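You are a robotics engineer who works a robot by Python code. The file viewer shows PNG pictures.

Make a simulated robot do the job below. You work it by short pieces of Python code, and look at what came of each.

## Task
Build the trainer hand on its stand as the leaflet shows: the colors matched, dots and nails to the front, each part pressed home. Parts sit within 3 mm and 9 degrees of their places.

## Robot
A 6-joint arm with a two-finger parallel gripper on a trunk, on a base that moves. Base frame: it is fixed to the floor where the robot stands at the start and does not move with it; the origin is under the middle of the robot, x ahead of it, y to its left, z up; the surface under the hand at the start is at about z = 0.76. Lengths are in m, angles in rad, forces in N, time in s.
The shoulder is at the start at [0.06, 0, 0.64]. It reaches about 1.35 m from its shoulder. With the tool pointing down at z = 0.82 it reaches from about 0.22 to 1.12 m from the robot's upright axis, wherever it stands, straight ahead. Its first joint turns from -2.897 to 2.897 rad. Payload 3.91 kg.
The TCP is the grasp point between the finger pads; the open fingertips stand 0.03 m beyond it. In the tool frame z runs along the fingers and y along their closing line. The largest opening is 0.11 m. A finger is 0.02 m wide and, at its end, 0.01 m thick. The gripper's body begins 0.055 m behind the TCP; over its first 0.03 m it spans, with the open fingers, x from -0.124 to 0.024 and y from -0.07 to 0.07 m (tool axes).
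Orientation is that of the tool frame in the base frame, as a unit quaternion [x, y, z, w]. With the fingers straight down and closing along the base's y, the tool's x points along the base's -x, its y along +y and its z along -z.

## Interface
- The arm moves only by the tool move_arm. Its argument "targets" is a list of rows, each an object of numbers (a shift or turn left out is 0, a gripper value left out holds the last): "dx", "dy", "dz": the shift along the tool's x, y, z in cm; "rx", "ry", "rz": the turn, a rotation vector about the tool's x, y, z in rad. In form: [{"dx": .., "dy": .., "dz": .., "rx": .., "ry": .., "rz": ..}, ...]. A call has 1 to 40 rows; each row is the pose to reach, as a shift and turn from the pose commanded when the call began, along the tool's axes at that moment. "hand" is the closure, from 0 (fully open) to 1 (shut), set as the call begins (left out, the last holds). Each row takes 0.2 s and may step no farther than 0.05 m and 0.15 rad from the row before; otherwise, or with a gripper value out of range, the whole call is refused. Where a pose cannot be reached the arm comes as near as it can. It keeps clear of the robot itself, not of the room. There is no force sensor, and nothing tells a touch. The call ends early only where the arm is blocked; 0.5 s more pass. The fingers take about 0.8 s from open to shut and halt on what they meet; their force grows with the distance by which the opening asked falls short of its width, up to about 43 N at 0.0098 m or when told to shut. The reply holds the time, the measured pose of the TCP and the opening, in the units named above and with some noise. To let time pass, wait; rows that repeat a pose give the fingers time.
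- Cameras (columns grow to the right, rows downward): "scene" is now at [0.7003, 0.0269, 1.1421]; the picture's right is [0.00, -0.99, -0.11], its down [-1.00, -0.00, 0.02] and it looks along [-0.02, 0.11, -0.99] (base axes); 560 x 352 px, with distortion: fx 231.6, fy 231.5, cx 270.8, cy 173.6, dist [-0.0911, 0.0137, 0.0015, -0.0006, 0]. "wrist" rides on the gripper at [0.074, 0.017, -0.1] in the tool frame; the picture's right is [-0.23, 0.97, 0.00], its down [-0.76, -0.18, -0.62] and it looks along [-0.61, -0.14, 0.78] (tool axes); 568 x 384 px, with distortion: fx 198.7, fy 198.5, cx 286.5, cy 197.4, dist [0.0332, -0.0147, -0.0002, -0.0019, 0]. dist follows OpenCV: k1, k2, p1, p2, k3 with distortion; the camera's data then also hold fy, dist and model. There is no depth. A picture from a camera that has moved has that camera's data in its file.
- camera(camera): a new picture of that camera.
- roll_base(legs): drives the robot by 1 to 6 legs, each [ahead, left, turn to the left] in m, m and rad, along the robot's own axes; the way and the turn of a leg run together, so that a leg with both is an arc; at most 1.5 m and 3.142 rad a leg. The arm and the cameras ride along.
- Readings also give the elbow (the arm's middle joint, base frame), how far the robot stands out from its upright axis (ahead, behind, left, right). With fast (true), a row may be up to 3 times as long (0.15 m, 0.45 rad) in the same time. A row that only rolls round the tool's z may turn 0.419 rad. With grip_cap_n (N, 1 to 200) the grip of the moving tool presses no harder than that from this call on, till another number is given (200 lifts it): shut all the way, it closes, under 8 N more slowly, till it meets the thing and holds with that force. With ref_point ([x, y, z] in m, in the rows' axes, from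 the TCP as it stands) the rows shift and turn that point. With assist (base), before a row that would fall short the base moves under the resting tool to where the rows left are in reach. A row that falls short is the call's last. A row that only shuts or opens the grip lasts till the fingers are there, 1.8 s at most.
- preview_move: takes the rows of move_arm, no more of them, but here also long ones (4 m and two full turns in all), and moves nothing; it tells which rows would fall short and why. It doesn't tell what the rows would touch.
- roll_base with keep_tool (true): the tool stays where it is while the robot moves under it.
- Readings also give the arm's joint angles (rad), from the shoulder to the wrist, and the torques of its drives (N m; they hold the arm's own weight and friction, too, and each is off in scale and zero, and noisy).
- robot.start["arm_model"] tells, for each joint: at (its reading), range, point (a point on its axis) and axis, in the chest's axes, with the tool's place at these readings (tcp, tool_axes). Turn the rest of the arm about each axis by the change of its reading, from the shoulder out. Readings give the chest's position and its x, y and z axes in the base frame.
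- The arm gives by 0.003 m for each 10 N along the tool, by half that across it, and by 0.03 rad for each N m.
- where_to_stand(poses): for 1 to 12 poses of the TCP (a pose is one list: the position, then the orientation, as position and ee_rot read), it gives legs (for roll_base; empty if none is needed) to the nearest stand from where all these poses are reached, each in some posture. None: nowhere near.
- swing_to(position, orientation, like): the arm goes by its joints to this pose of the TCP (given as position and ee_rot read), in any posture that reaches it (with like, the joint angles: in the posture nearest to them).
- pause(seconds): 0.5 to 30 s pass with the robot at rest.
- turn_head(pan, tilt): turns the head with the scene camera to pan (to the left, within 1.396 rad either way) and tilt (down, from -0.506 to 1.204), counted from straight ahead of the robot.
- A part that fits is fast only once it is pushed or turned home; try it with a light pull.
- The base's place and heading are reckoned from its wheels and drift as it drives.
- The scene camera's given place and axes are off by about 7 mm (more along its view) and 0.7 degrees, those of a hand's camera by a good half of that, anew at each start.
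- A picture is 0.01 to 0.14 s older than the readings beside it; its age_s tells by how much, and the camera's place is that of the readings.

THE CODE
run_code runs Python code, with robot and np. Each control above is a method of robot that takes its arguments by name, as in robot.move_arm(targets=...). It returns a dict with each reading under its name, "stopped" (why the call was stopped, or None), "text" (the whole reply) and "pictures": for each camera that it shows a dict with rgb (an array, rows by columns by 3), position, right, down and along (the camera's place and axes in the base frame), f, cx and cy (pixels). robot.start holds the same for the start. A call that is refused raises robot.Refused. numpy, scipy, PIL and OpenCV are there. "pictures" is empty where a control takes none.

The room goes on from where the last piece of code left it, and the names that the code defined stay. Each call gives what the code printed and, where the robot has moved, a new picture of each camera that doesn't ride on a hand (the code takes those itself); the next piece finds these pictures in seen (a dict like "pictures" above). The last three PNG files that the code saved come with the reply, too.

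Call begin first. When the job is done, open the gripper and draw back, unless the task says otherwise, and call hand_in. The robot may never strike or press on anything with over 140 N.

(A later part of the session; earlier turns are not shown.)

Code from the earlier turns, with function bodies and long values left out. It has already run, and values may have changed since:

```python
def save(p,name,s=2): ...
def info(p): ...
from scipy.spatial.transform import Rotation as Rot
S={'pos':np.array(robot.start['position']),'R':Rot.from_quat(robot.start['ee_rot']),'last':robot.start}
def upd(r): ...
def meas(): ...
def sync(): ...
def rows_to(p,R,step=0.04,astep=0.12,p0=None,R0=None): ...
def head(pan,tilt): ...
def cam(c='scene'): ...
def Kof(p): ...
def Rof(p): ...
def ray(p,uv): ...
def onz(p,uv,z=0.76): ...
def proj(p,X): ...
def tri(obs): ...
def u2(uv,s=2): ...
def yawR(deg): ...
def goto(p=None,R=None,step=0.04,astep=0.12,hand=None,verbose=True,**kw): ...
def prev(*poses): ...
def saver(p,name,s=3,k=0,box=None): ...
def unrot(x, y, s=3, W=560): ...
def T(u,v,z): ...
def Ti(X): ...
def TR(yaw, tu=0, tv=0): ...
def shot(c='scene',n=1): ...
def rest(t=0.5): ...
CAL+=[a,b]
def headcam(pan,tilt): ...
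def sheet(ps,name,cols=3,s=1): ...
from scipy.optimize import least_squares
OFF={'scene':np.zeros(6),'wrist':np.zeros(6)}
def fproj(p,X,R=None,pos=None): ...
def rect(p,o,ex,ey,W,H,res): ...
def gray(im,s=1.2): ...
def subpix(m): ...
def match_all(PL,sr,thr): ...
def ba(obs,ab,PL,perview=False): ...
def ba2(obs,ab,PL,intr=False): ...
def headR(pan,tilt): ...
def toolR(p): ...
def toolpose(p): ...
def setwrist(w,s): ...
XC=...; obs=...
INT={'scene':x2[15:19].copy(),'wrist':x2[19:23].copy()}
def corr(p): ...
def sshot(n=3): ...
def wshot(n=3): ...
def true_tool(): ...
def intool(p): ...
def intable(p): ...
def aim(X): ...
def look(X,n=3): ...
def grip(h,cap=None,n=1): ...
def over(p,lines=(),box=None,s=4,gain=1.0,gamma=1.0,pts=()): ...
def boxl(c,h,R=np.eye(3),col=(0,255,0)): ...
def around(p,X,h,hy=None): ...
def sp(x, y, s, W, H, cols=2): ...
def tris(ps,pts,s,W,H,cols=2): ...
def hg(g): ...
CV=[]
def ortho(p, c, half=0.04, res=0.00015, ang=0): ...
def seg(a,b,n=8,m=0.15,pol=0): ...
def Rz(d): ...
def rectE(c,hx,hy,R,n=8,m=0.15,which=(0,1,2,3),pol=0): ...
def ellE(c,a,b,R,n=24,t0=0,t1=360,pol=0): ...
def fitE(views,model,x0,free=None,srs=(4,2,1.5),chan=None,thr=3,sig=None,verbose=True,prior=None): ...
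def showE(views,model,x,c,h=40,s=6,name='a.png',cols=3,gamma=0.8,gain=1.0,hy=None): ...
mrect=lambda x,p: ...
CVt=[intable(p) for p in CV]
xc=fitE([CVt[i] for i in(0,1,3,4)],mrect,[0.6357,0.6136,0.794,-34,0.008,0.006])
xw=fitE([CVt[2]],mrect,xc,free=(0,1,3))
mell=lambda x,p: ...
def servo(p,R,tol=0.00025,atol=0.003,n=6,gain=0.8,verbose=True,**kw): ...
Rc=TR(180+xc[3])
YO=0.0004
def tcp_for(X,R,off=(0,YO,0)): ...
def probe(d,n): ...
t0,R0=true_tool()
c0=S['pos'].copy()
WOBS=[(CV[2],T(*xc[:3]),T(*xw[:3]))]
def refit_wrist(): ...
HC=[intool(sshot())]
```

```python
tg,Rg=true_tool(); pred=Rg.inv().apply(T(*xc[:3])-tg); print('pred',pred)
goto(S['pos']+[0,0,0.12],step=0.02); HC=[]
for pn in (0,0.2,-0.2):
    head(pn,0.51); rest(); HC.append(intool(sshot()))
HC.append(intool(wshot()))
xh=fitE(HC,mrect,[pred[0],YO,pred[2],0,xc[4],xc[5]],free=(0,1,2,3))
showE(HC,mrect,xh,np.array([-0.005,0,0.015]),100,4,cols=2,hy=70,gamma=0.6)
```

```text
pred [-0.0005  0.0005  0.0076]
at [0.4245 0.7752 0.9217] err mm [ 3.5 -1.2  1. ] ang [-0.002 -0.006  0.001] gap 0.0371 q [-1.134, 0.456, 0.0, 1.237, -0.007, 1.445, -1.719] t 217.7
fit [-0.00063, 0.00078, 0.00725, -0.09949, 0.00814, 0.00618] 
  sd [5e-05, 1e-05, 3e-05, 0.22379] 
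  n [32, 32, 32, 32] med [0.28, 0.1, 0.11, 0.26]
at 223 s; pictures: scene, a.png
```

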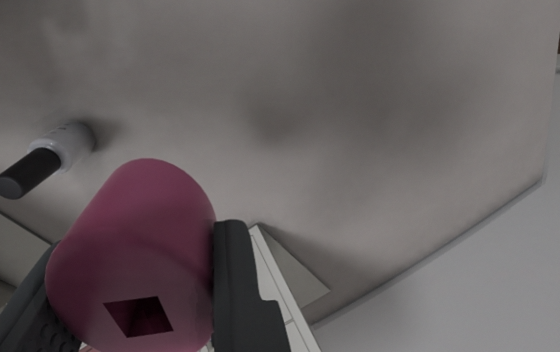

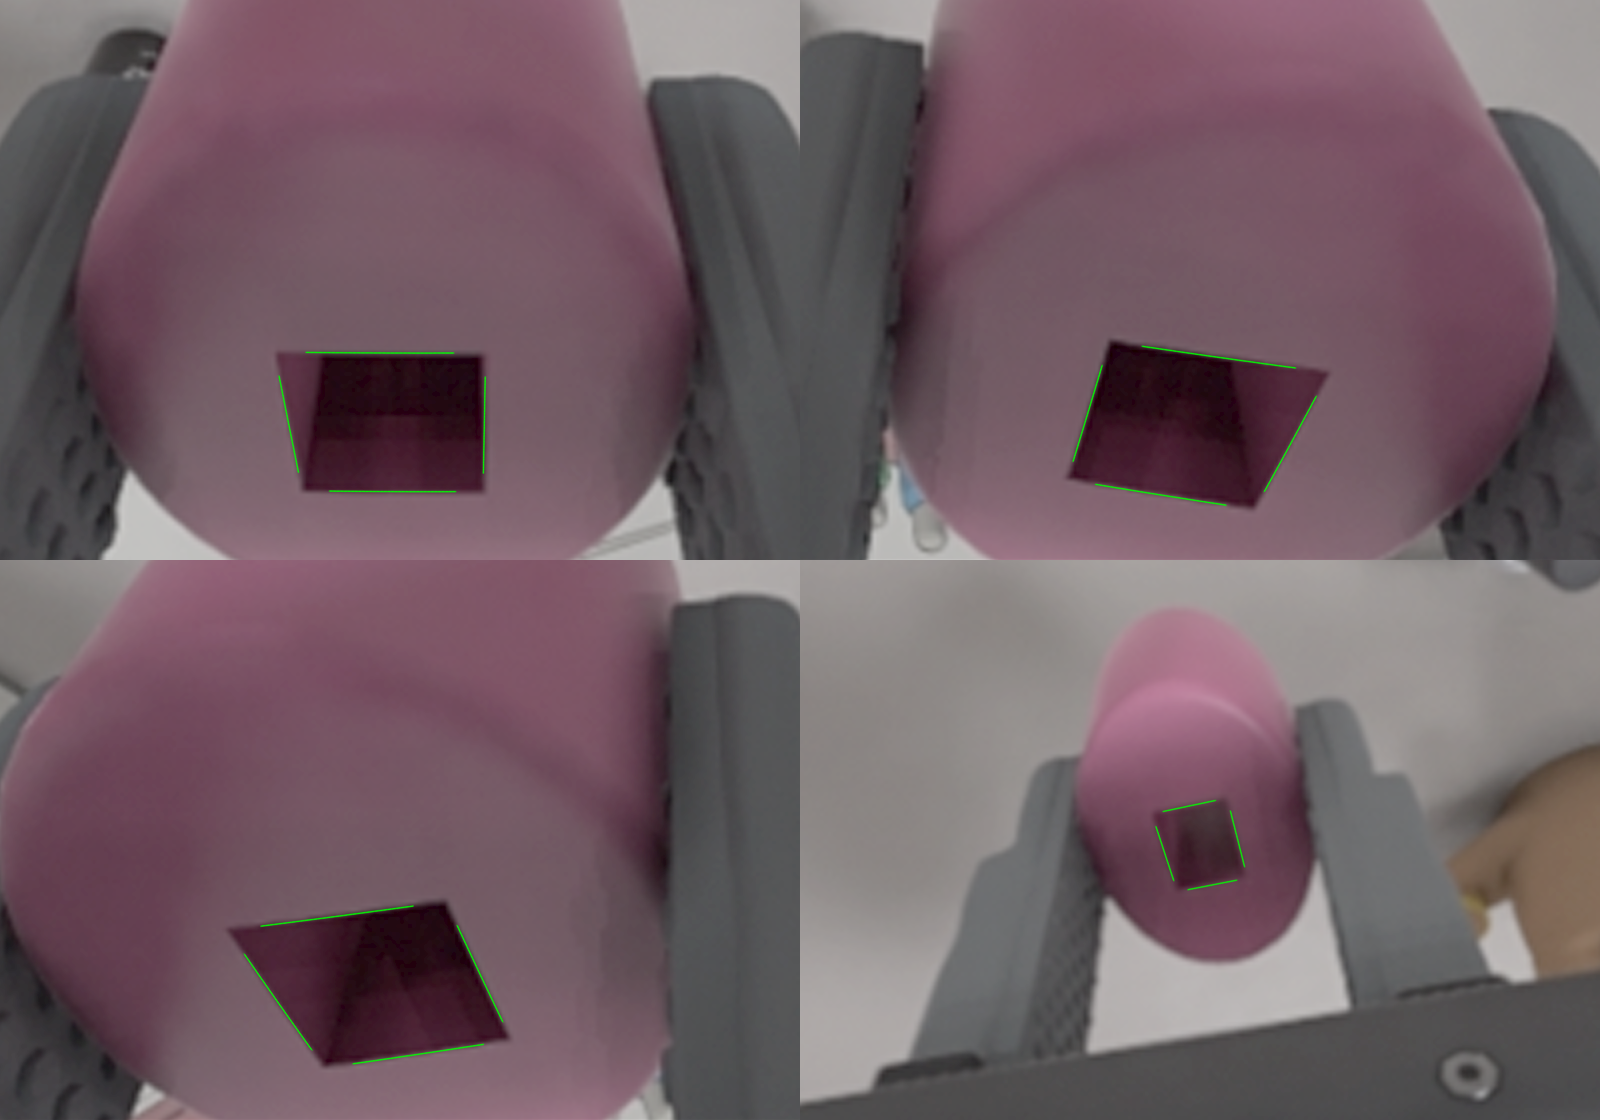

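```python
YO=0.0008
head(0,0.3)
goto(T(0.60,0.60,1.16),TR(146)); goto(T(0.6,0.35,1.18),TR(20)); goto(T(0.80,0.05,1.14),TR(-97.4)); goto(T(0.90,0.05,1.08),TR(-97.4))
PT=T(0.9238,0.0619,0.84); PV=[]
goto(T(0.915,0.08,0.96),TR(-97.4),step=0.02); PV.append(look(PT))
print(S['last']['stands out'])
sheet([over(PV[0],(),None,1.6),over(wshot(),(),None,1.6)],'a.png',2)
```

```text
at [0.3931 0.7559 1.1616] err mm [1.3 3.2 1.6] ang [-0.005 -0.005  0.001] gap 0.0371 q [-1.157, 0.494, 0.0, 0.724, -0.009, 1.922, -1.698] t 225.8
at [0.4678 0.5125 1.181 ] err mm [ 0.8 -1.7  1. ] ang [-0.005 -0.004  0.003] gap 0.0371 q [-0.904, 0.14, 0.0, 1.203, -0.009, 1.799, 0.244] t 230.9
at [0.7465 0.288  1.1422] err mm [-1.4 -0.3  2.2] ang [-0.001 -0.004  0.001] gap 0.0371 q [-0.398, 0.286, 0.0, 1.084, -0.003, 1.766, 1.792] t 235.1
at [0.8427 0.3189 1.0818] err mm [-0.6  0.6  1.8] ang [-0.001 -0.004  0.001] gap 0.0371 q [-0.387, 0.466, 0.0, 0.925, -0.003, 1.744, 1.78] t 236.4
at [0.8486 0.3519 0.9615] err mm [0.  0.5 1.5] ang [-0.003 -0.003  0.001] gap 0.0371 q [-0.421, 0.468, 0.0, 1.143, -0.003, 1.524, 1.813] t 238.2
[0.908, 0.305, 0.453, 0.305]
at 240 s; pictures: scene, a.png
```

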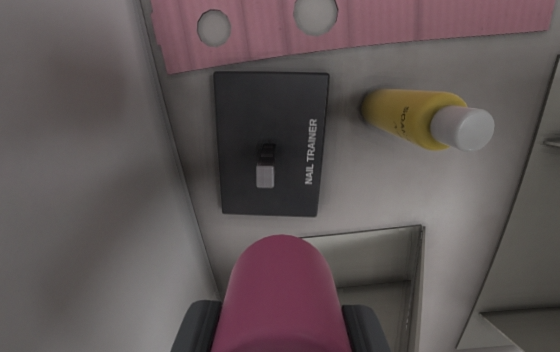

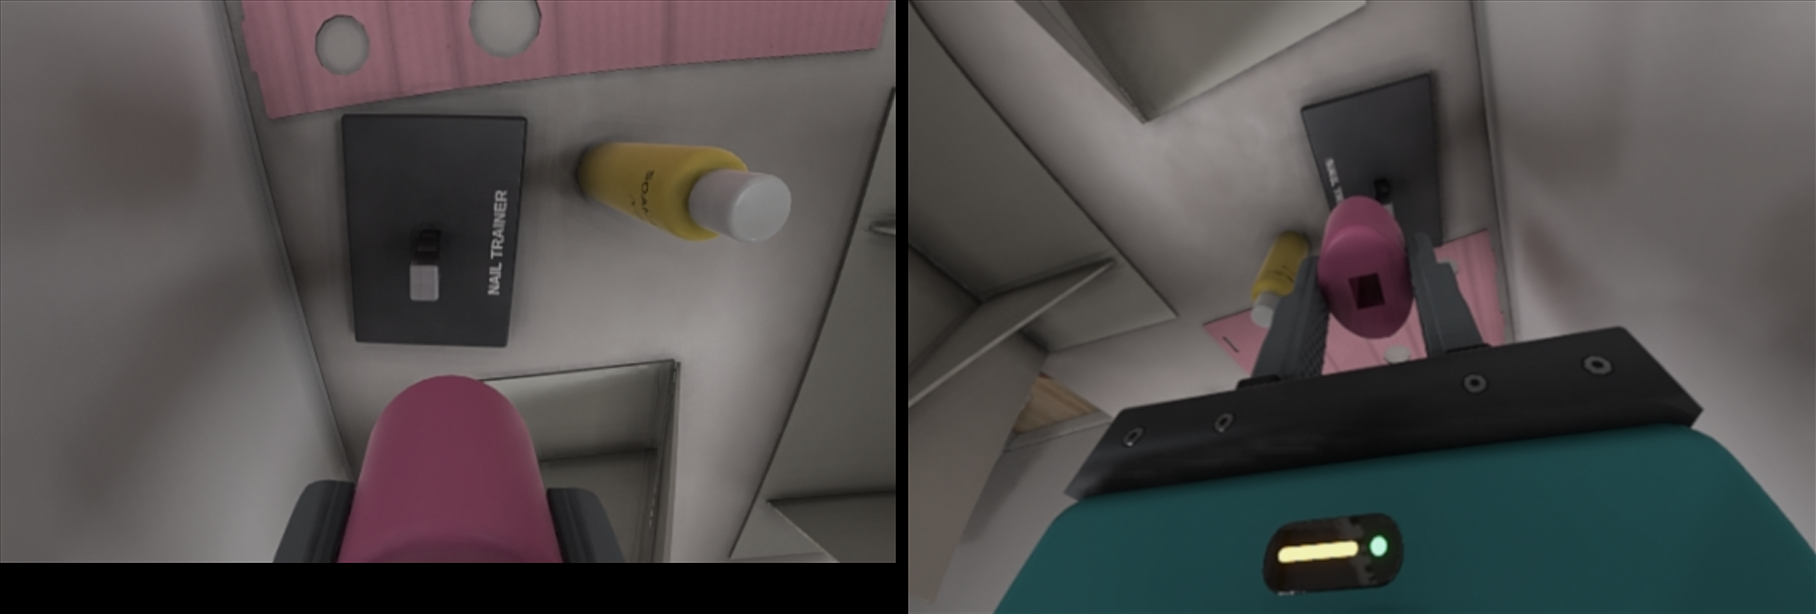

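```python
goto(T(0.92,0.085,0.91),TR(-97.4),step=0.02); PV.append(look(PT))
for pn in (0.35,-0.35): head(pn,0.3); rest(); PV.append(sshot())
head(0,0.1); rest(); PV.append(sshot())
PVt=[intable(p) for p in PV]
mpost=lambda x,p: rectE(x[:3],x[4],x[5],Rz(x[3]),pol=0)
xp=fitE(PVt,mpost,[0.9238,0.0619,0.84,-97.4,0.007,0.005])
mbase=lambda x,p: rectE(x[:3],x[4],x[5],Rz(x[3]),n=20,m=0.05,which=(1,3))+rectE(x[:3],x[4],x[5],Rz(x[3]),n=20,m=0.05,which=(0,2))
xb=fitE(PVt,mbase,[0.9238,0.0619,0.774,-97.4,0.069,0.049],srs=(4,2))
showE(PVt,mpost,xp,xp[:3],40,6,gamma=0.6)
showE(PVt,mbase,xb,xb[:3],130,2,name='b.png',gamma=0.6)
```

```text
at [0.8535 0.357  0.9111] err mm [ 1.6 -0.7  1.1] ang [-0.003 -0.003  0.001] gap 0.0371 q [-0.424, 0.48, 0.0, 1.216, -0.003, 1.438, 1.819] t 240.8
fit [0.9235, 0.06175, 0.84146, -97.97378, 0.00796, 0.00587] 
  sd [3e-05, 5e-05, 8e-05, 0.31777, 3e-05, 3e-05] 
  n [32, 32, 30, 31, 32] med [0.11, 0.13, 0.1, 0.1, 0.12]
fit [0.92331, 0.06194, 0.77542, -98.06616, 0.06982, 0.04965] 
  sd [3e-05, 5e-05, 0.00013, 0.02684, 6e-05, 5e-05] 
  n [80, 67, 67, 76, 80] med [0.08, 0.1, 0.08, 0.12, 0.17]
at 248 s; pictures: scene, a.png, b.png
```

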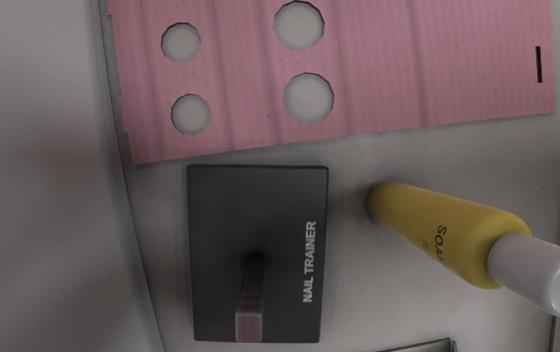

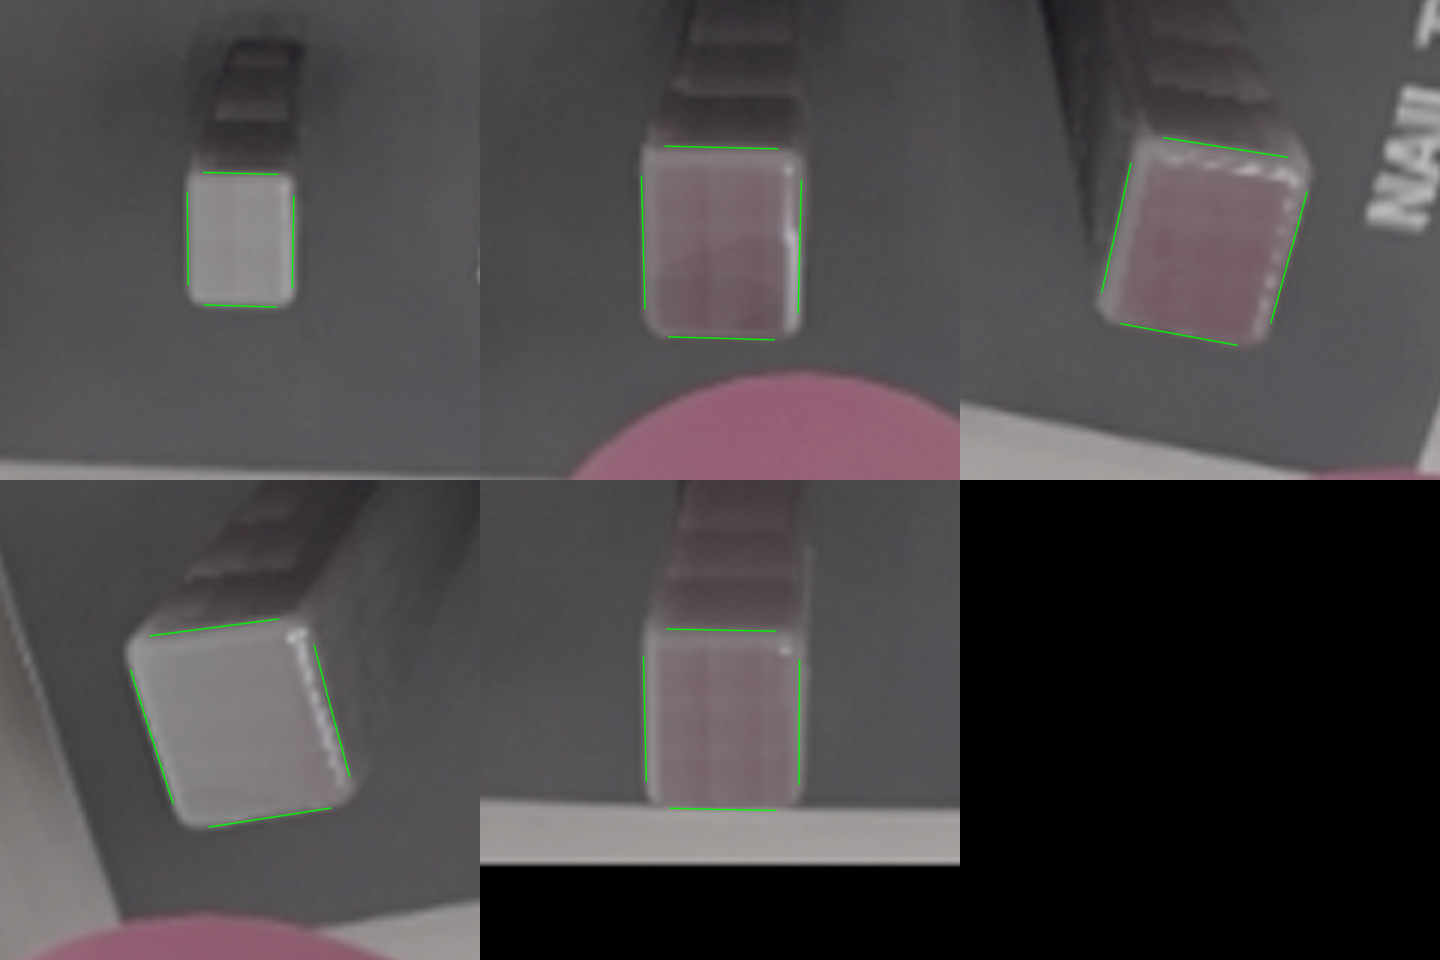

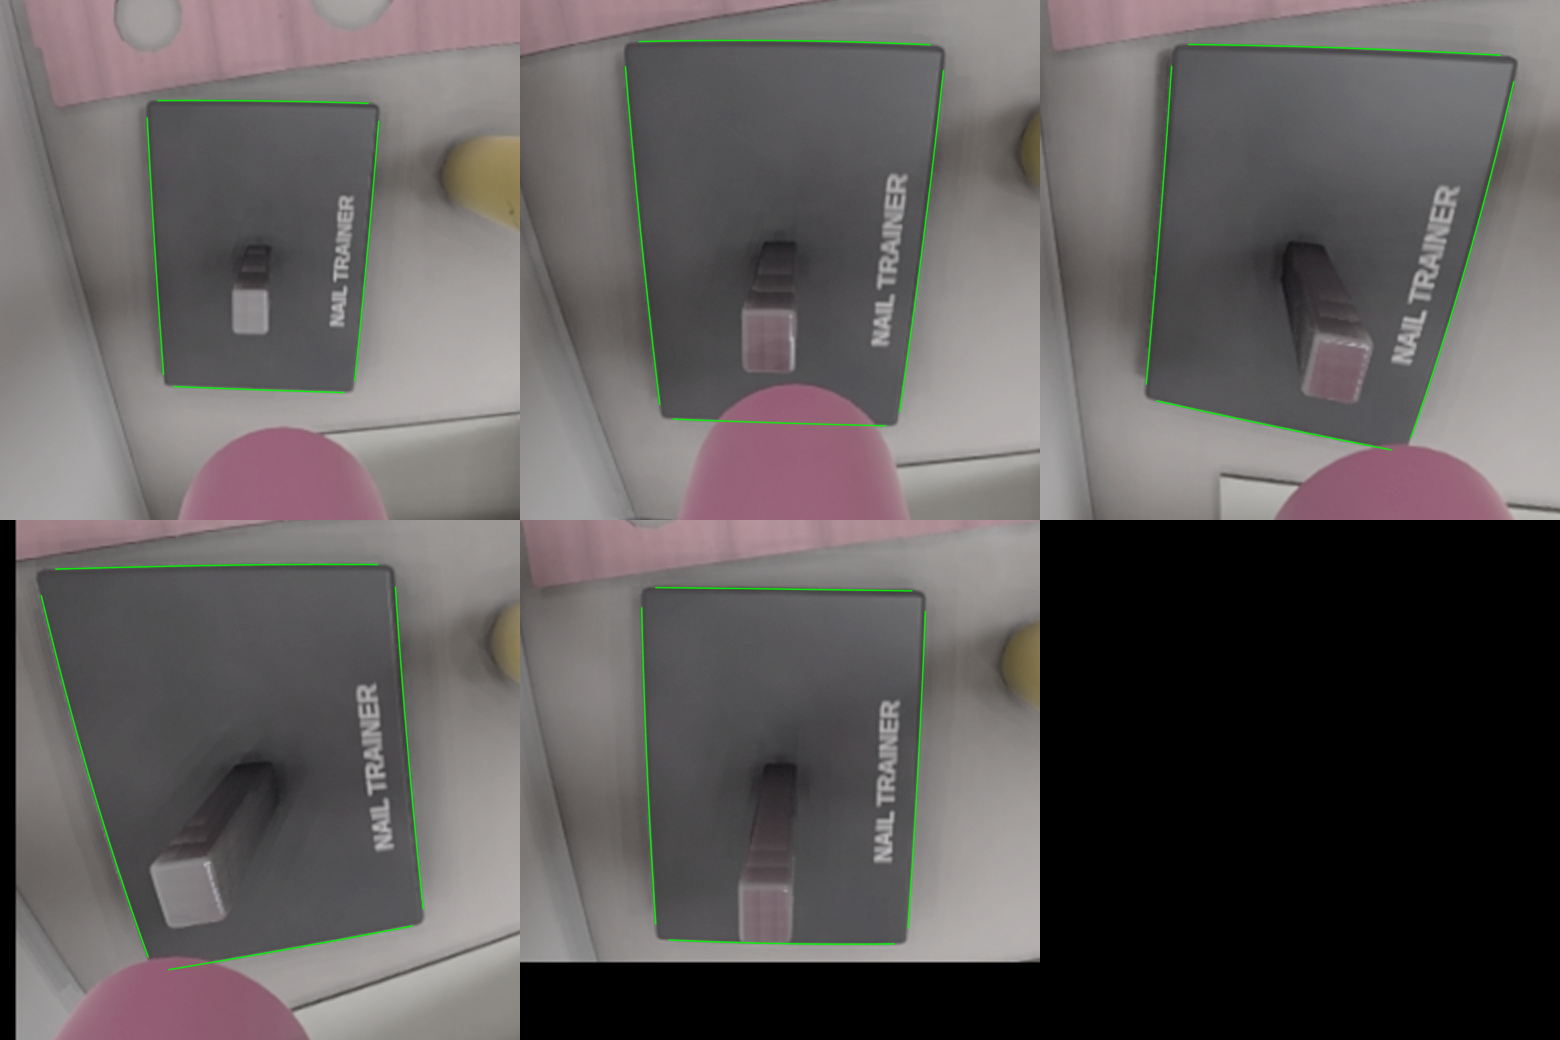

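```python
SY=-98.07; POST=np.array([0.92345,0.06185,0.842]); STAND0=xb.copy()
head(0,0.48)
def descend(target,R,z_to,dz=0.001,lagmax=0.002,lat=0.5,verbose=True,z0=None):
    # target: world TCP xy; lowers until the true z is z_to or the lag passes lagmax
    t,Rt=true_tool(); lag0=(t[2]-S['pos'][2]) if z0 is None else z0; tq0=np.array(S['last']['joint torques']); out='done'
    for i in range(200):
        if t[2]<=z_to+0.0003: break
        e=np.array(target)-t; e[2]=0
        d=lat*e; d[2]=-min(dz,max(t[2]-z_to,0.0006))
        r=goto(S['pos']+d,verbose=False); t,Rt=true_tool(); lag=t[2]-S['pos'][2]-lag0
        if verbose: print('z %.4f lag %.1f'%(t[2],lag*1000),'xy',(Ti(t-target)[:2]*1000).round(2),'rot',(Ti((Rt*R.inv()).as_rotvec())*1000).round(1),'dtq',(np.array(r['joint torques'])-tq0).round(1)[[0,1,3,4,5,6]],'gap',r['finger_gap'])
        if r['stopped']: out='stopped'; break
        if lag>lagmax: out='lag'; break
    S['lag0']=lag0
    return out
Rs=TR(SY); hb=np.array([xh[0],xh[1],0.039])
tgt=T(*POST)-Rs.apply(hb)
servo(tgt+[0,0,0.01],Rs,tol=0.0006,atol=0.001)
servo(tgt+[0,0,0.003],Rs,tol=0.0003,atol=0.001,n=8)
print(descend(tgt,Rs,tgt[2]-0.008))
save(sshot(),'a.png')
```

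```text
servo err [0.25, 0.39, 0.7, -3.0, 1.0, 1.0] 6
  servo err [0.27, 0.19, -0.1, 2.0, 0.0, -5.0] 8
z 0.8839 lag 0.8 xy [-0.31 -0.29] rot [-2.1 -0.1  5.5] dtq [ 0.7  0.3  0.4 -0.  -0.1 -0. ] gap 0.0371
z 0.8825 lag 0.4 xy [-0.13  0.28] rot [-2.2 -0.1  5.5] dtq [-0.1  0.5  0.3 -0.  -0.1  0. ] gap 0.0371
z 0.8817 lag 0.6 xy [0.02 0.04] rot [-1.9 -0.7  5.5] dtq [ 0.5 -0.1  0.8  0.1  0.  -0. ] gap 0.0371
z 0.8814 lag 1.3 xy [0.38 0.34] rot [-2.5 -1.6  5.2] dtq [-0.8  1.2  0.8  0.1  0.2  0. ] gap 0.0371
z 0.8813 lag 2.2 xy [0.43 0.44] rot [-2.3 -2.1  5.2] dtq [ 0.3  2.3  1.9  0.2  0.3 -0. ] gap 0.0371
lag
at 267 s; pictures: scene, a.png
```

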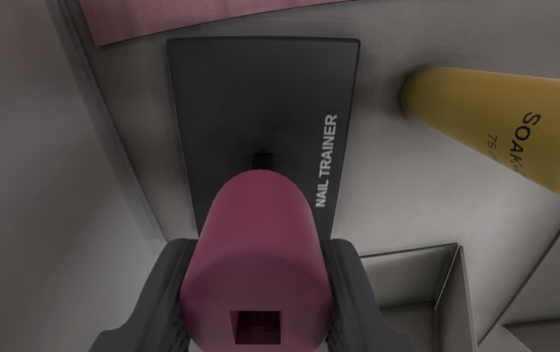

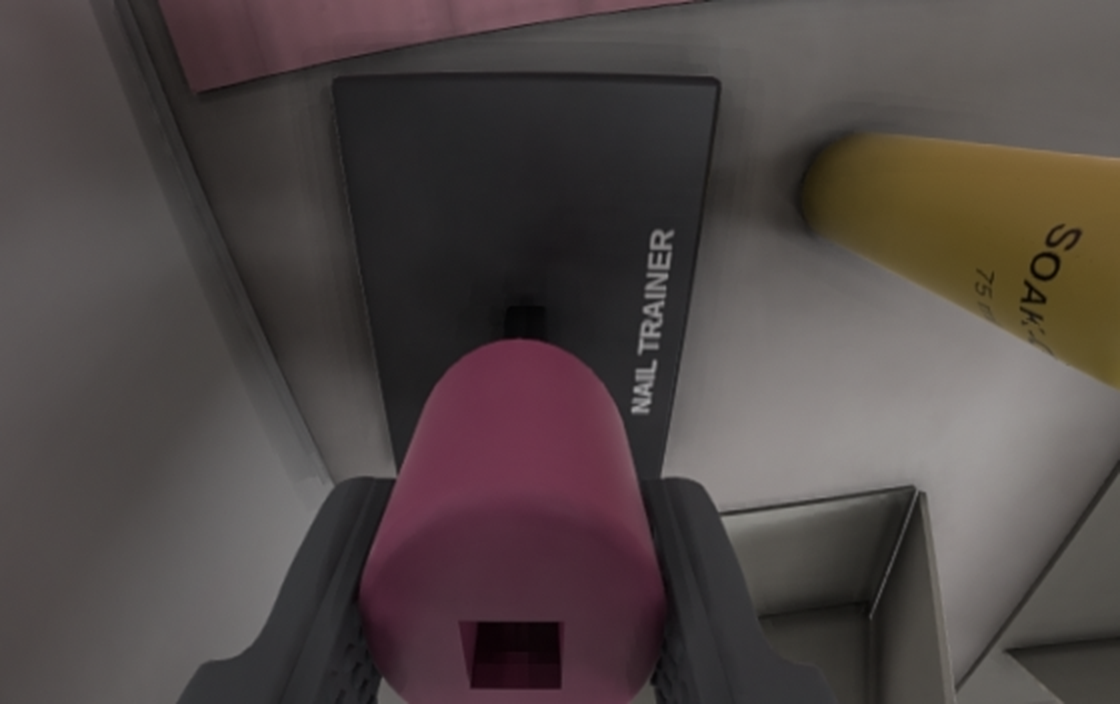

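```python
def search(target,R,zc,offs,press=0.0018,drop=0.0007,gain=0.7,verbose=True):
    t,Rt=true_tool()
    for o in offs:
        e=np.array(target)+T(o[0],o[1],0)/1000-t; p=S['pos']+gain*np.clip(e,-0.001,0.001); p[2]=zc-S['lag0']-press
        r=goto(p,verbose=False); t,Rt=true_tool()
        if verbose: print(np.round(o,2),'dz %.1f'%((t[2]-zc)*1000),'xy',(Ti(t-target)[:2]*1000).round(2),'cmd',(Ti(S['pos']-target)[:2]*1000).round(1),'rot',(Ti((Rt*R.inv()).as_rotvec())*1000).round(1),'tq',np.array(r['joint torques'])[[0,1,3]])
        if r['stopped']: return 'stopped'
        if t[2]<zc-drop: return 'in'
    return 'no'
def ring(r,n,a0=0): return [(r*np.cos(a0+2*np.pi*k/n),r*np.sin(a0+2*np.pi*k/n)) for k in range(n)]
print(search(tgt,Rs,0.8815,[(0,0)]*4+ring(0.4,8)))
```

```text
[0 0] dz -0.7 xy [0.7  0.19] cmd [-0.7  0.2] rot [-1.2 -3.8  5.3] tq [  1.04 -52.33 -19.6 ]
in
at 267 s; pictures: scene
```

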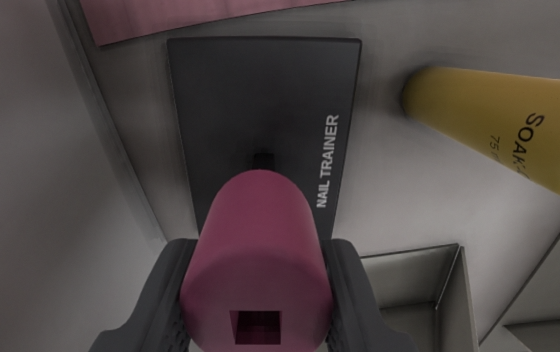

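```python
tgt2=tgt+T(0.0008,0.0001,0)
goto(S['pos']+T(0.001,0,0),verbose=False)
print(descend(tgt2,Rs,tgt[2]-0.008,z0=S['lag0'],lagmax=0.003,lat=0.3))
```

```text
z 0.8787 lag 0.0 xy [ 0.29 -0.29] rot [-1.7 -0.3  5.4] dtq [-0.4 -1.3 -1.3  0.1 -0.   0. ] gap 0.0371
z 0.8786 lag 0.9 xy [ 0.29 -0.28] rot [-1.4 -0.3  5.5] dtq [ 0.2 -1.  -1.1  0.  -0.2 -0. ] gap 0.0371
z 0.8770 lag 0.3 xy [0.5  0.05] rot [-2.   0.1  5.4] dtq [-1.  -1.5 -1.4  0.  -0.2  0.1] gap 0.0371
z 0.8762 lag 0.5 xy [ 0.15 -0.11] rot [-1.8 -3.2  5. ] dtq [-0.5 -1.7 -0.3  0.2  0.5  0. ] gap 0.0371
z 0.8761 lag 1.4 xy [ 0.16 -0.11] rot [-1.8 -3.4  5. ] dtq [-0.4 -0.6 -0.9  0.1  0.4 -0. ] gap 0.0371
z 0.8736 lag -0.1 xy [ 0.26 -0.37] rot [-1.1 -0.1  5.5] dtq [ 0.1 -1.5 -1.1 -0.  -0.1  0. ] gap 0.0371
z 0.8735 lag 0.4 xy [ 0.27 -0.36] rot [-0.9 -0.3  5.4] dtq [ 0.1 -1.8 -1.5 -0.1 -0.1  0. ] gap 0.0371
z 0.8726 lag 0.1 xy [0.41 0.08] rot [-2.   0.1  5.4] dtq [-1.1 -1.5 -1.4  0.  -0.2  0.1] gap 0.0371
done
at 271 s; pictures: scene
```

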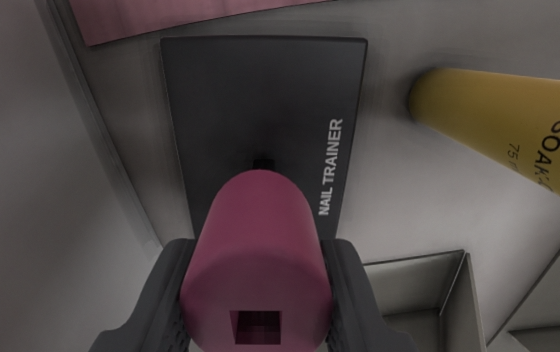

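```python
V=[]
for pn in (0,0.25,-0.25):
    head(pn,0.51); rest(); V.append(sshot())
V.append(wshot())
xh2=fitE([intool(p) for p in V[:3]],mrect,xh,free=(0,1,2,3))
xh3=fitE([intable(p) for p in V[:3]],mrect,[POST[0]+0.001,POST[1],0.8726-0.00725,SY,xh[4],xh[5]],free=(0,1,2,3))
xb2=fitE([intable(p) for p in V],mbase,xb,free=(0,1,3),srs=(4,2))
print(xh,xb)
showE([intable(p) for p in V],lambda x,p:mbase(xb,p)+mrect(xh3,p),xb,xb[:3],170,2.4,cols=2,gamma=0.6,hy=150)
```

```text
fit [-0.00134, -0.00052, 0.00707, 0.00782, 0.00814, 0.00618] 
  sd [4e-05, 1e-05, 2e-05, 0.18384] 
  n [30, 32, 32] med [0.64, 0.05, 0.04]
fit [0.92358, 0.063, 0.86468, -97.71804, 0.00814, 0.00618] 
  sd [2e-05, 6e-05, 3e-05, 0.29709] 
  n [32, 16, 16] med [0.43, 0.07, 0.17]
fit [0.92328, 0.06199, 0.77542, -98.08454, 0.06982, 0.04965] 
  sd [3e-05, 2e-05, 0.02972] 
  n [58, 54, 54, 46] med [0.11, 0.18, 0.17, 0.27]
[-0.0006  0.0008  0.0073 -0.0995  0.0081  0.0062] [  0.9233   0.0619   0.7754 -98.0662   0.0698   0.0496]
at 276 s; pictures: scene, a.png
```

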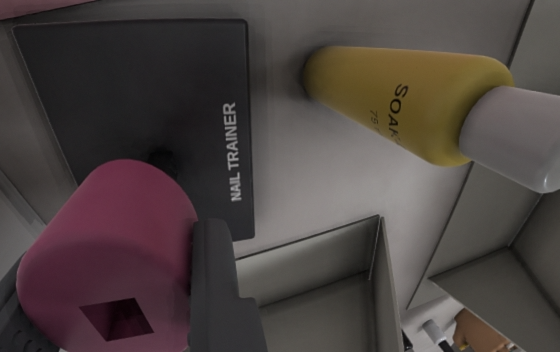

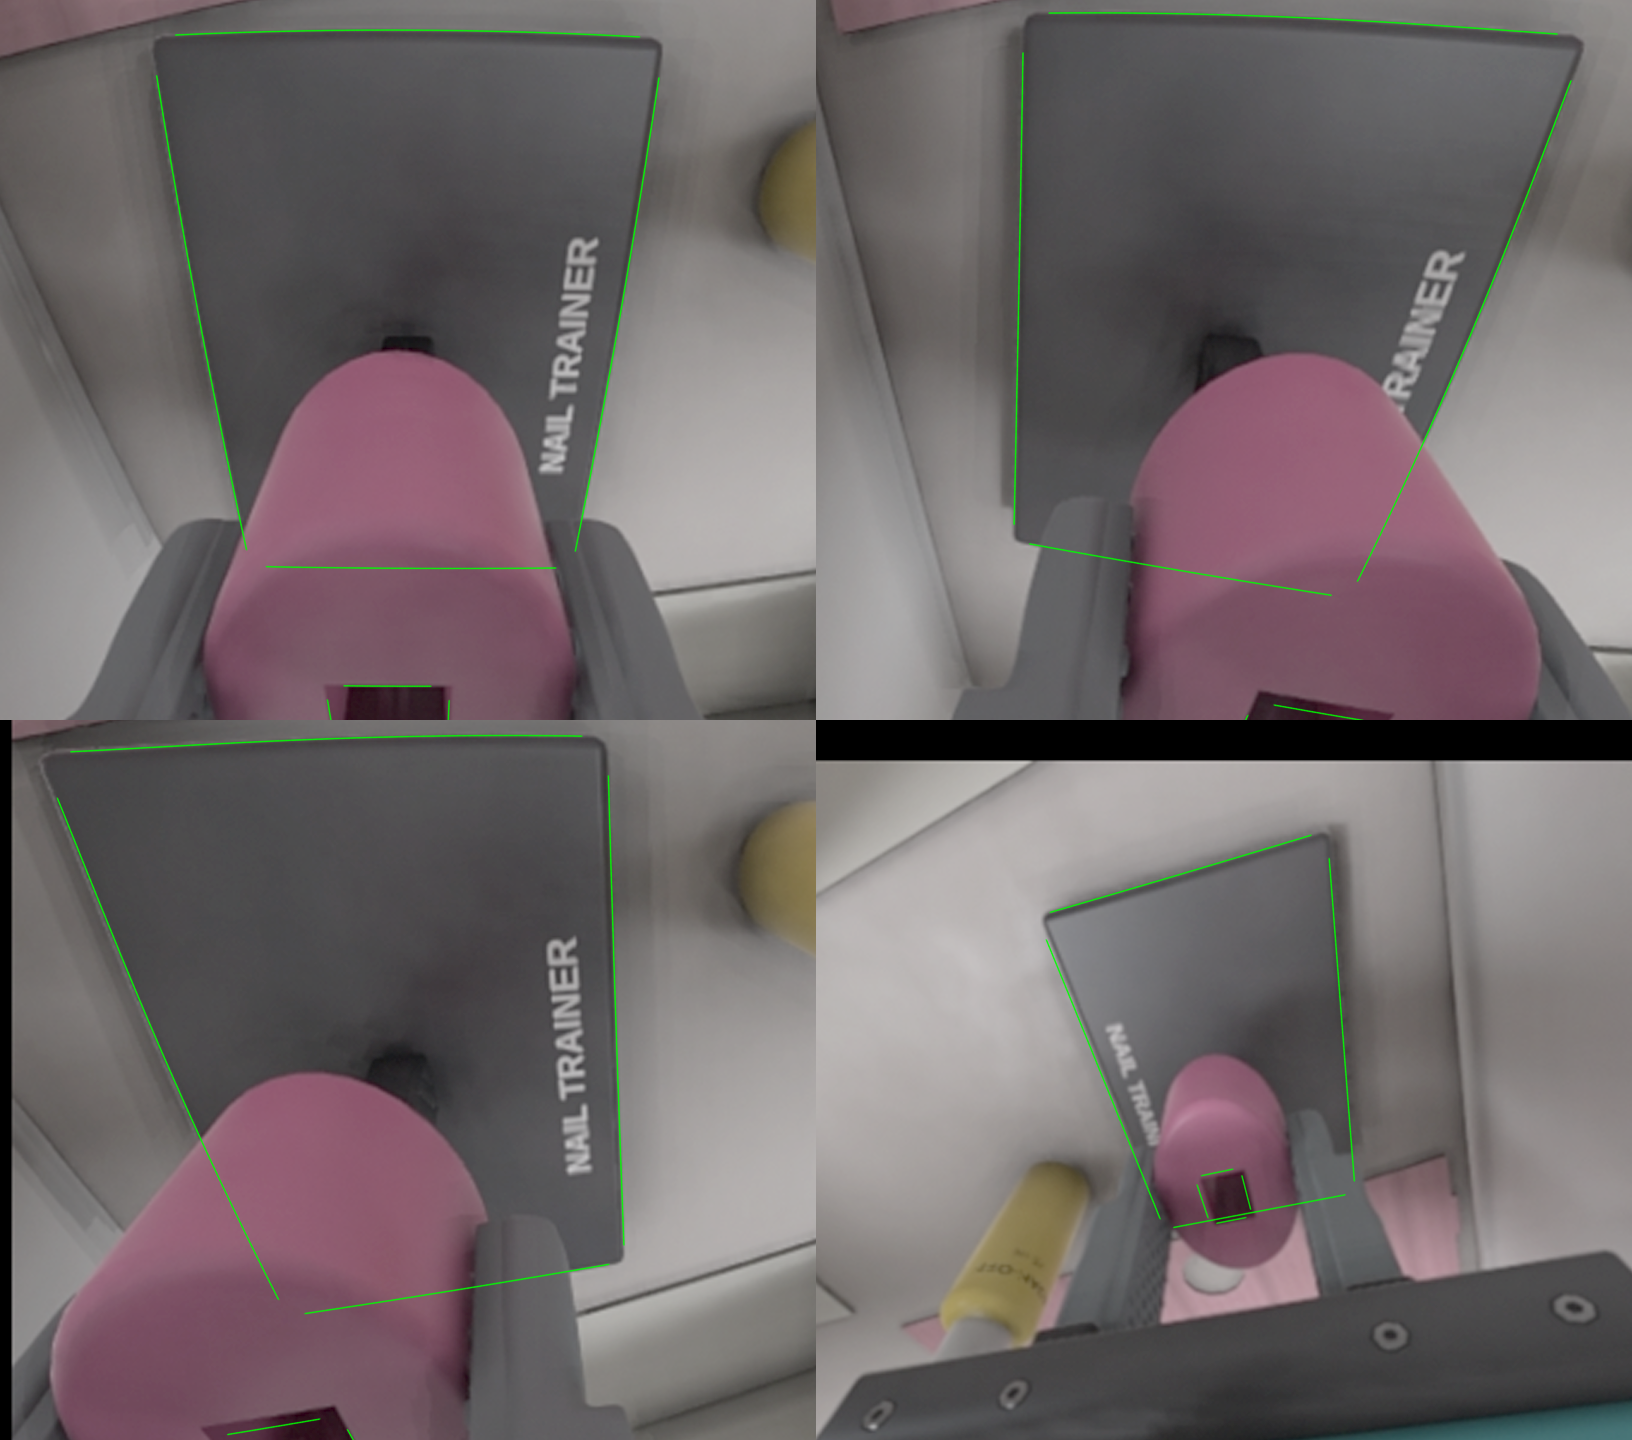

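```python
w0=HC[3]; w1=intool(V[3])
a0=fitE([w0],mrect,xh,free=(0,1,3)); a1=fitE([w1],mrect,xh,free=(0,1,3))
print(HC[0]['head'],V[0]['head'])
for p in (HC[0],V[0]):
    t,R=p['tool']; print((R.T@(p['tcp']-t)*1000).round(2),(R.T@((Rot.from_quat(p['quat'])*Rot.from_matrix(R).inv()).as_rotvec())*1000).round(1))
def rg(a,b,box,s=4):
    A=over(a,(),box,s)['rgb'].mean(2); B=over(b,(),box,s)['rgb'].mean(2); A*=128/A.mean(); B*=128/B.mean()
    return dict(rgb=np.clip(np.dstack([A,B,B]),0,255).astype(np.uint8))
sheet([rg(HC[0],V[0],(130,160,380,352),3.5),rg(w0,w1,(170,110,420,302),3.5)],'a.png',2)
```

```text
fit [-0.00043, 0.00067, 0.00725, 0.48445, 0.00814, 0.00618] 
  sd [0.0001, 8e-05, 0.99794] 
  n [32] med [0.14]
fit [-0.0004, 0.00065, 0.00725, 0.66074, 0.00814, 0.00618] 
  sd [0.00013, 0.0001, 1.23122] 
  n [32] med [0.2]
[-0.002, 0.508] [0.0, 0.508]
[ 0.72 -0.11 -0.3 ] [ 1.7  0.3 -0.4]
[-0.17  0.38 -0.06] [ 0.5 -1.1  1.5]
at 276 s; pictures: a.png
```

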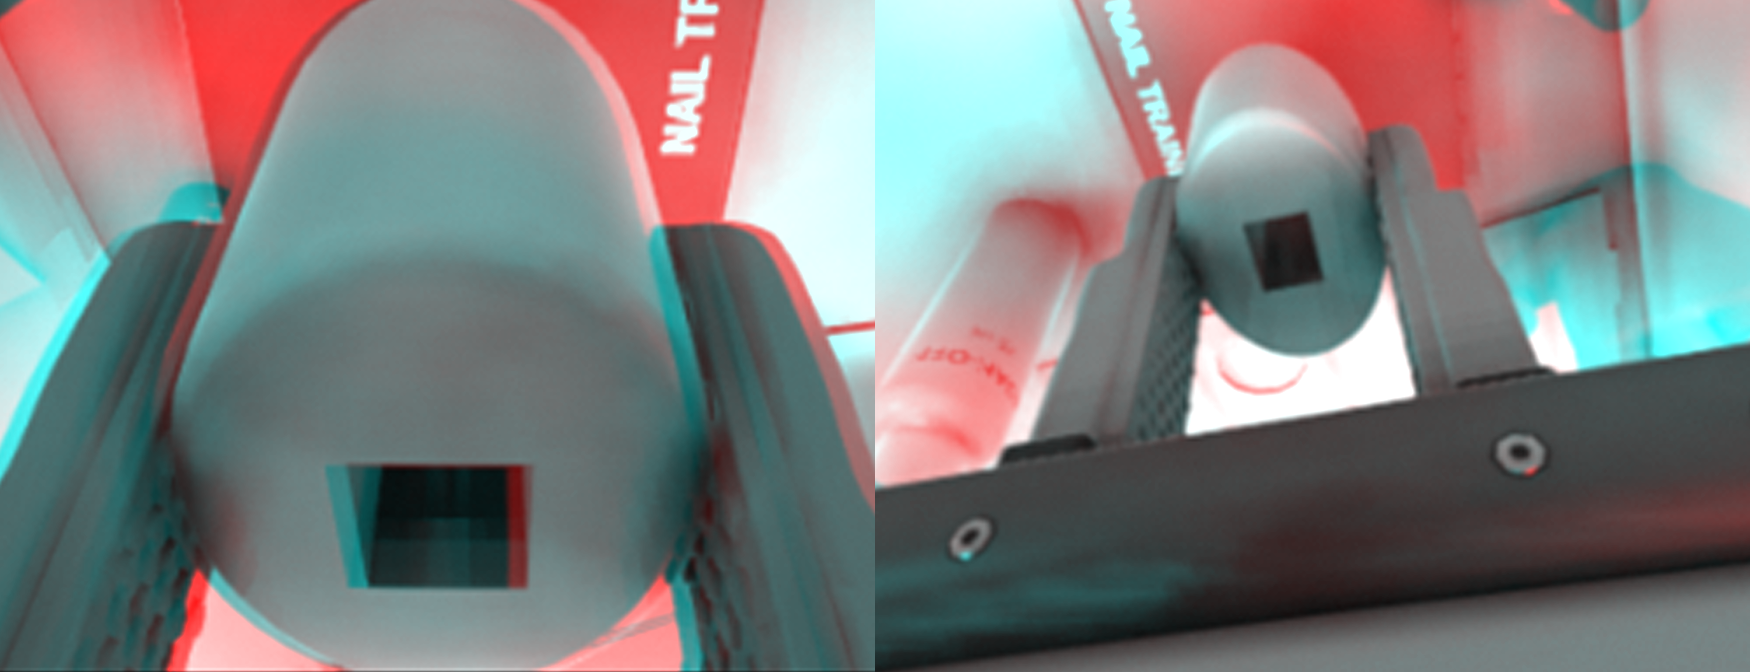

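```python
head(0,0.48)
tgt3=tgt2+T(0.0004,0,0)
print(descend(tgt3,Rs,0.812,dz=0.003,z0=S['lag0'],lagmax=0.003,lat=0.3))
save(sshot(),'a.png')
```

```text
z 0.8700 lag 0.5 xy [0.28 0.01] rot [ 3.8 -0.6  5. ] dtq [-2.   0.5 -0.6  0.3 -0.   0. ] gap 0.0371
z 0.8680 lag 1.5 xy [-0.05  0.14] rot [ 0.5 -2.2  4. ] dtq [-4.2  0.8  1.1  1.1  0.3 -0.1] gap 0.0371
z 0.8648 lag 1.3 xy [0.09 0.19] rot [ 0.7 -0.7  4.5] dtq [-2.8  1.1  0.8  0.9 -0.2 -0.1] gap 0.0371
z 0.8618 lag 1.3 xy [0.34 0.19] rot [-0.2 -0.7  4. ] dtq [-4.4  1.8  0.8  1.2 -0.4 -0.1] gap 0.0371
z 0.8599 lag 2.4 xy [-0.05  0.16] rot [ 1.  -2.9  4.3] dtq [-3.3  0.8  1.3  0.8  0.1 -0.1] gap 0.0371
z 0.8553 lag 0.8 xy [0.25 0.07] rot [ 1.7 -1.7  5. ] dtq [-2.7 -0.1  0.5  0.7  0.  -0.1] gap 0.0371
z 0.8531 lag 1.6 xy [-0.04  0.11] rot [ 2.5 -3.7  4. ] dtq [-2.6  0.8  2.2  0.8  0.6 -0.1] gap 0.0371
z 0.8499 lag 1.4 xy [-0.04  0.1 ] rot [ 2.3 -3.2  3.9] dtq [-3.   0.   2.4  0.7  0.7 -0.1] gap 0.0371
z 0.8468 lag 1.3 xy [-0.04  0.1 ] rot [ 2.3 -3.4  3.9] dtq [-3.   0.5  2.5  0.7  0.7 -0.1] gap 0.0371
z 0.8437 lag 1.2 xy [-0.05  0.1 ] rot [ 2.  -3.3  4. ] dtq [-3.1  0.1  2.1  0.7  0.6 -0.1] gap 0.0371
z 0.8405 lag 1.0 xy [-0.08  0.1 ] rot [ 1.9 -2.8  4.2] dtq [-3.1  0.   1.7  0.6  0.4 -0.1] gap 0.0371
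z 0.8371 lag 0.6 xy [-0.08  0.09] rot [ 1.9 -2.8  4.2] dtq [-3.1 -0.1  1.5  0.6  0.4 -0.1] gap 0.0371
z 0.8343 lag 0.8 xy [-0.06  0.1 ] rot [ 2.  -3.2  4.1] dtq [-2.9  1.2  2.2  0.7  0.5 -0.1] gap 0.0371
z 0.8310 lag 0.5 xy [-0.05  0.1 ] rot [ 2.2 -3.1  4. ] dtq [-2.9  1.1  2.7  0.7  0.6 -0.1] gap 0.0371
z 0.8285 lag 1.0 xy [-0.05  0.1 ] rot [ 2.2 -3.   3.9] dtq [-2.9  0.2  2.8  0.7  0.7 -0.1] gap 0.0371
z 0.8250 lag 0.5 xy [-0.06  0.1 ] rot [ 2.2 -2.9  4. ] dtq [-3.2 -0.   2.2  0.6  0.6 -0.1] gap 0.0371
z 0.8226 lag 1.1 xy [-0.07  0.1 ] rot [ 2.  -2.8  4.1] dtq [-3.   0.4  2.2  0.7  0.5 -0.1] gap 0.0371
z 0.8192 lag 0.7 xy [-0.05  0.19] rot [ 1.8 -2.8  4.3] dtq [-2.8  0.2  2.2  0.6  0.4 -0.1] gap 0.0371
z 0.8191 lag 3.6 xy [-0.02  0.16] rot [ 1.  -3.5  4.1] dtq [-3.   4.4  4.2  0.6  0.6 -0. ] gap 0.0371
lag
at 289 s; pictures: scene, a.png
```

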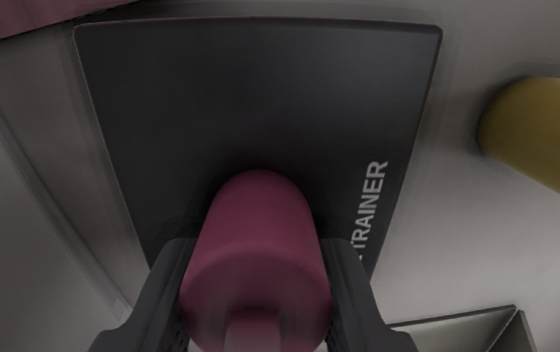

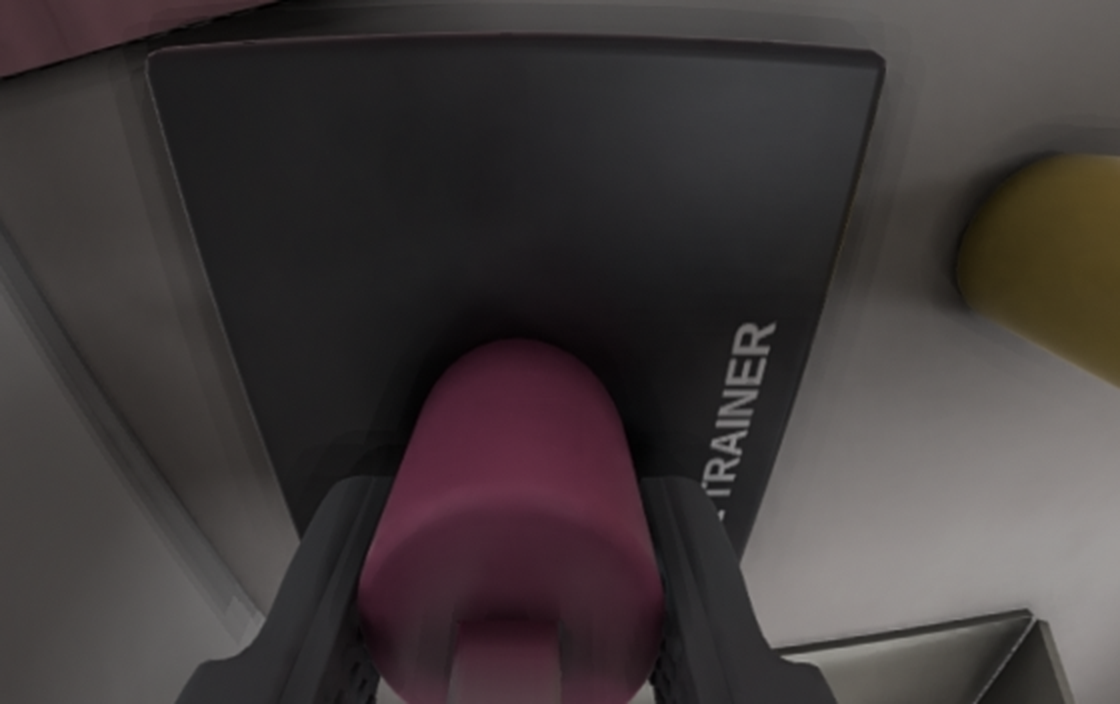

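```python
goto(S['pos']+T(0.0005,0.0007,0),verbose=False)
print(descend(tgt3,Rs,0.811,dz=0.001,z0=S['lag0'],lagmax=0.009,lat=0.0))
save(sshot(),'a.png')
```

```text
z 0.8191 lag 4.6 xy [0.06 0.26] rot [-1.1 -1.1  4.1] dtq [ 1.1  1.2  1.4  0.1 -0.2 -0.1] gap 0.0371
z 0.8191 lag 5.6 xy [0.05 0.26] rot [-1.1 -1.2  4.3] dtq [-0.1  3.6  1.9  0.  -0.3  0. ] gap 0.0371
z 0.8191 lag 6.6 xy [0.06 0.25] rot [-1.2 -1.2  4.2] dtq [-0.8  5.3  3.2  0.4 -0.3  0. ] gap 0.0371
z 0.8191 lag 7.6 xy [0.07 0.26] rot [-1.1 -1.4  4.2] dtq [ 0.6  6.8  5.   0.2 -0.2 -0.1] gap 0.0371
z 0.8190 lag 8.5 xy [0.07 0.26] rot [-0.9 -1.7  4.3] dtq [ 1.1  9.   5.7  0.1 -0.3 -0.1] gap 0.0371
z 0.8190 lag 9.5 xy [0.06 0.26] rot [-1.  -1.8  4.4] dtq [-0.3 11.   6.5  0.1 -0.1 -0. ] gap 0.0371
lag
at 291 s; pictures: scene, a.png
```

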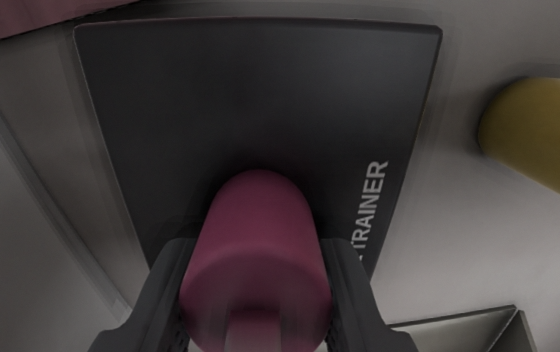

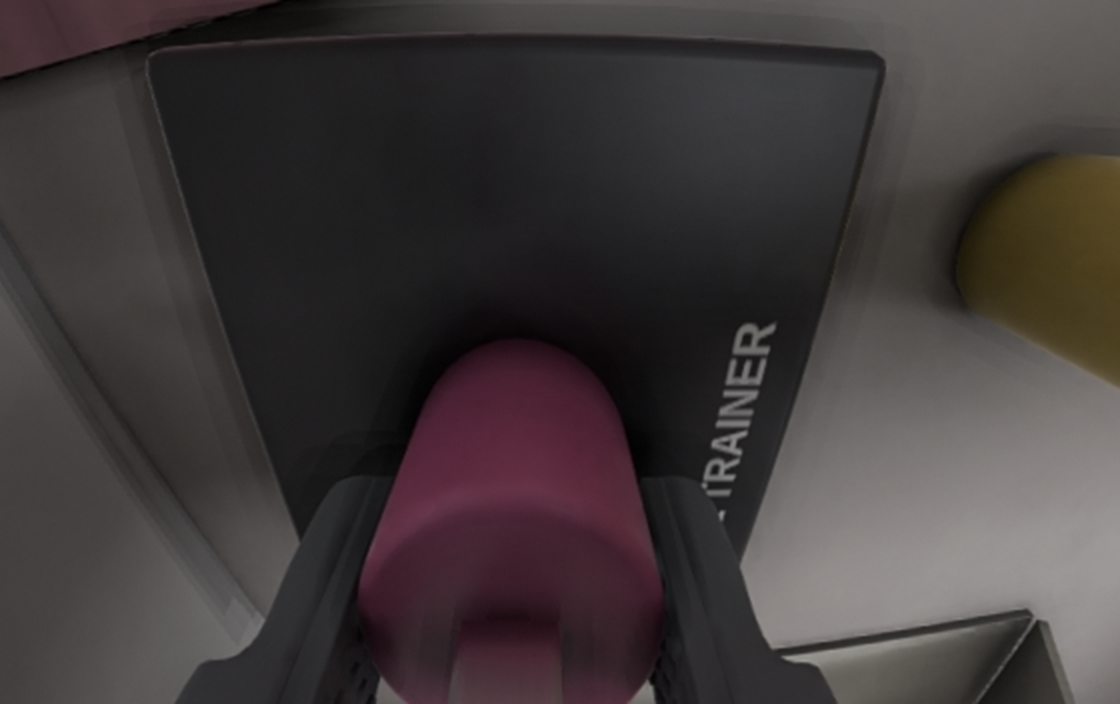

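```python
goto(S['pos']+[0,0,0.008],verbose=False)
def plane_sweep(views,c,zs,hx,hy,ang=0,res=0.0003):
    out=[]
    for z in zs:
        ims=[]
        for p in views:
            ex=Rz(ang)[:,0]; ey=Rz(ang)[:,1]; o=np.array([c[0],c[1],z])-hx*ex-hy*ey
            g=gray(rect(p,o,ex,ey,int(2*hx/res),int(2*hy/res),res)[0],2); g-=g.mean(); g/=np.linalg.norm(g); ims.append(g.ravel())
        C=np.array(ims)@np.array(ims).T; out.append(C[np.triu_indices(len(ims),1)].mean())
    k=int(np.argmax(out)); return zs[k],out[k]
ctext=np.array([0.9233,0.0619,0])+Rz(SY+90)@np.array([-0.038,0,0])
print('plate top',plane_sweep(PVt,ctext,np.arange(0.770,0.785,0.0002),0.007,0.035,SY+90))
print('post top vs cuff', 0.8817-0.819)
mbot=lambda x,p: ellE([xc[0],xc[1],x[0]],x[1],x[2],Rz(xc[3]),20,130,230)
xx=fitE([CVt[1],CVt[3],CVt[4]],mbot,[0.762,0.0283,0.019],free=(0,))
showE([CVt[1],CVt[3],CVt[4]],mbot,xx,xc[:3]-np.array([0,0,0.015]),70,4)
```

```text
plate top (np.float64(0.7779999999999991), np.float32(0.9914687))
post top vs cuff 0.06270000000000009
fit [0.76017, 0.0283, 0.019] 
  sd [0.00018] 
  n [13, 20, 7] med [0.54, 0.14, 0.23]
at 292 s; pictures: scene, a.png
```

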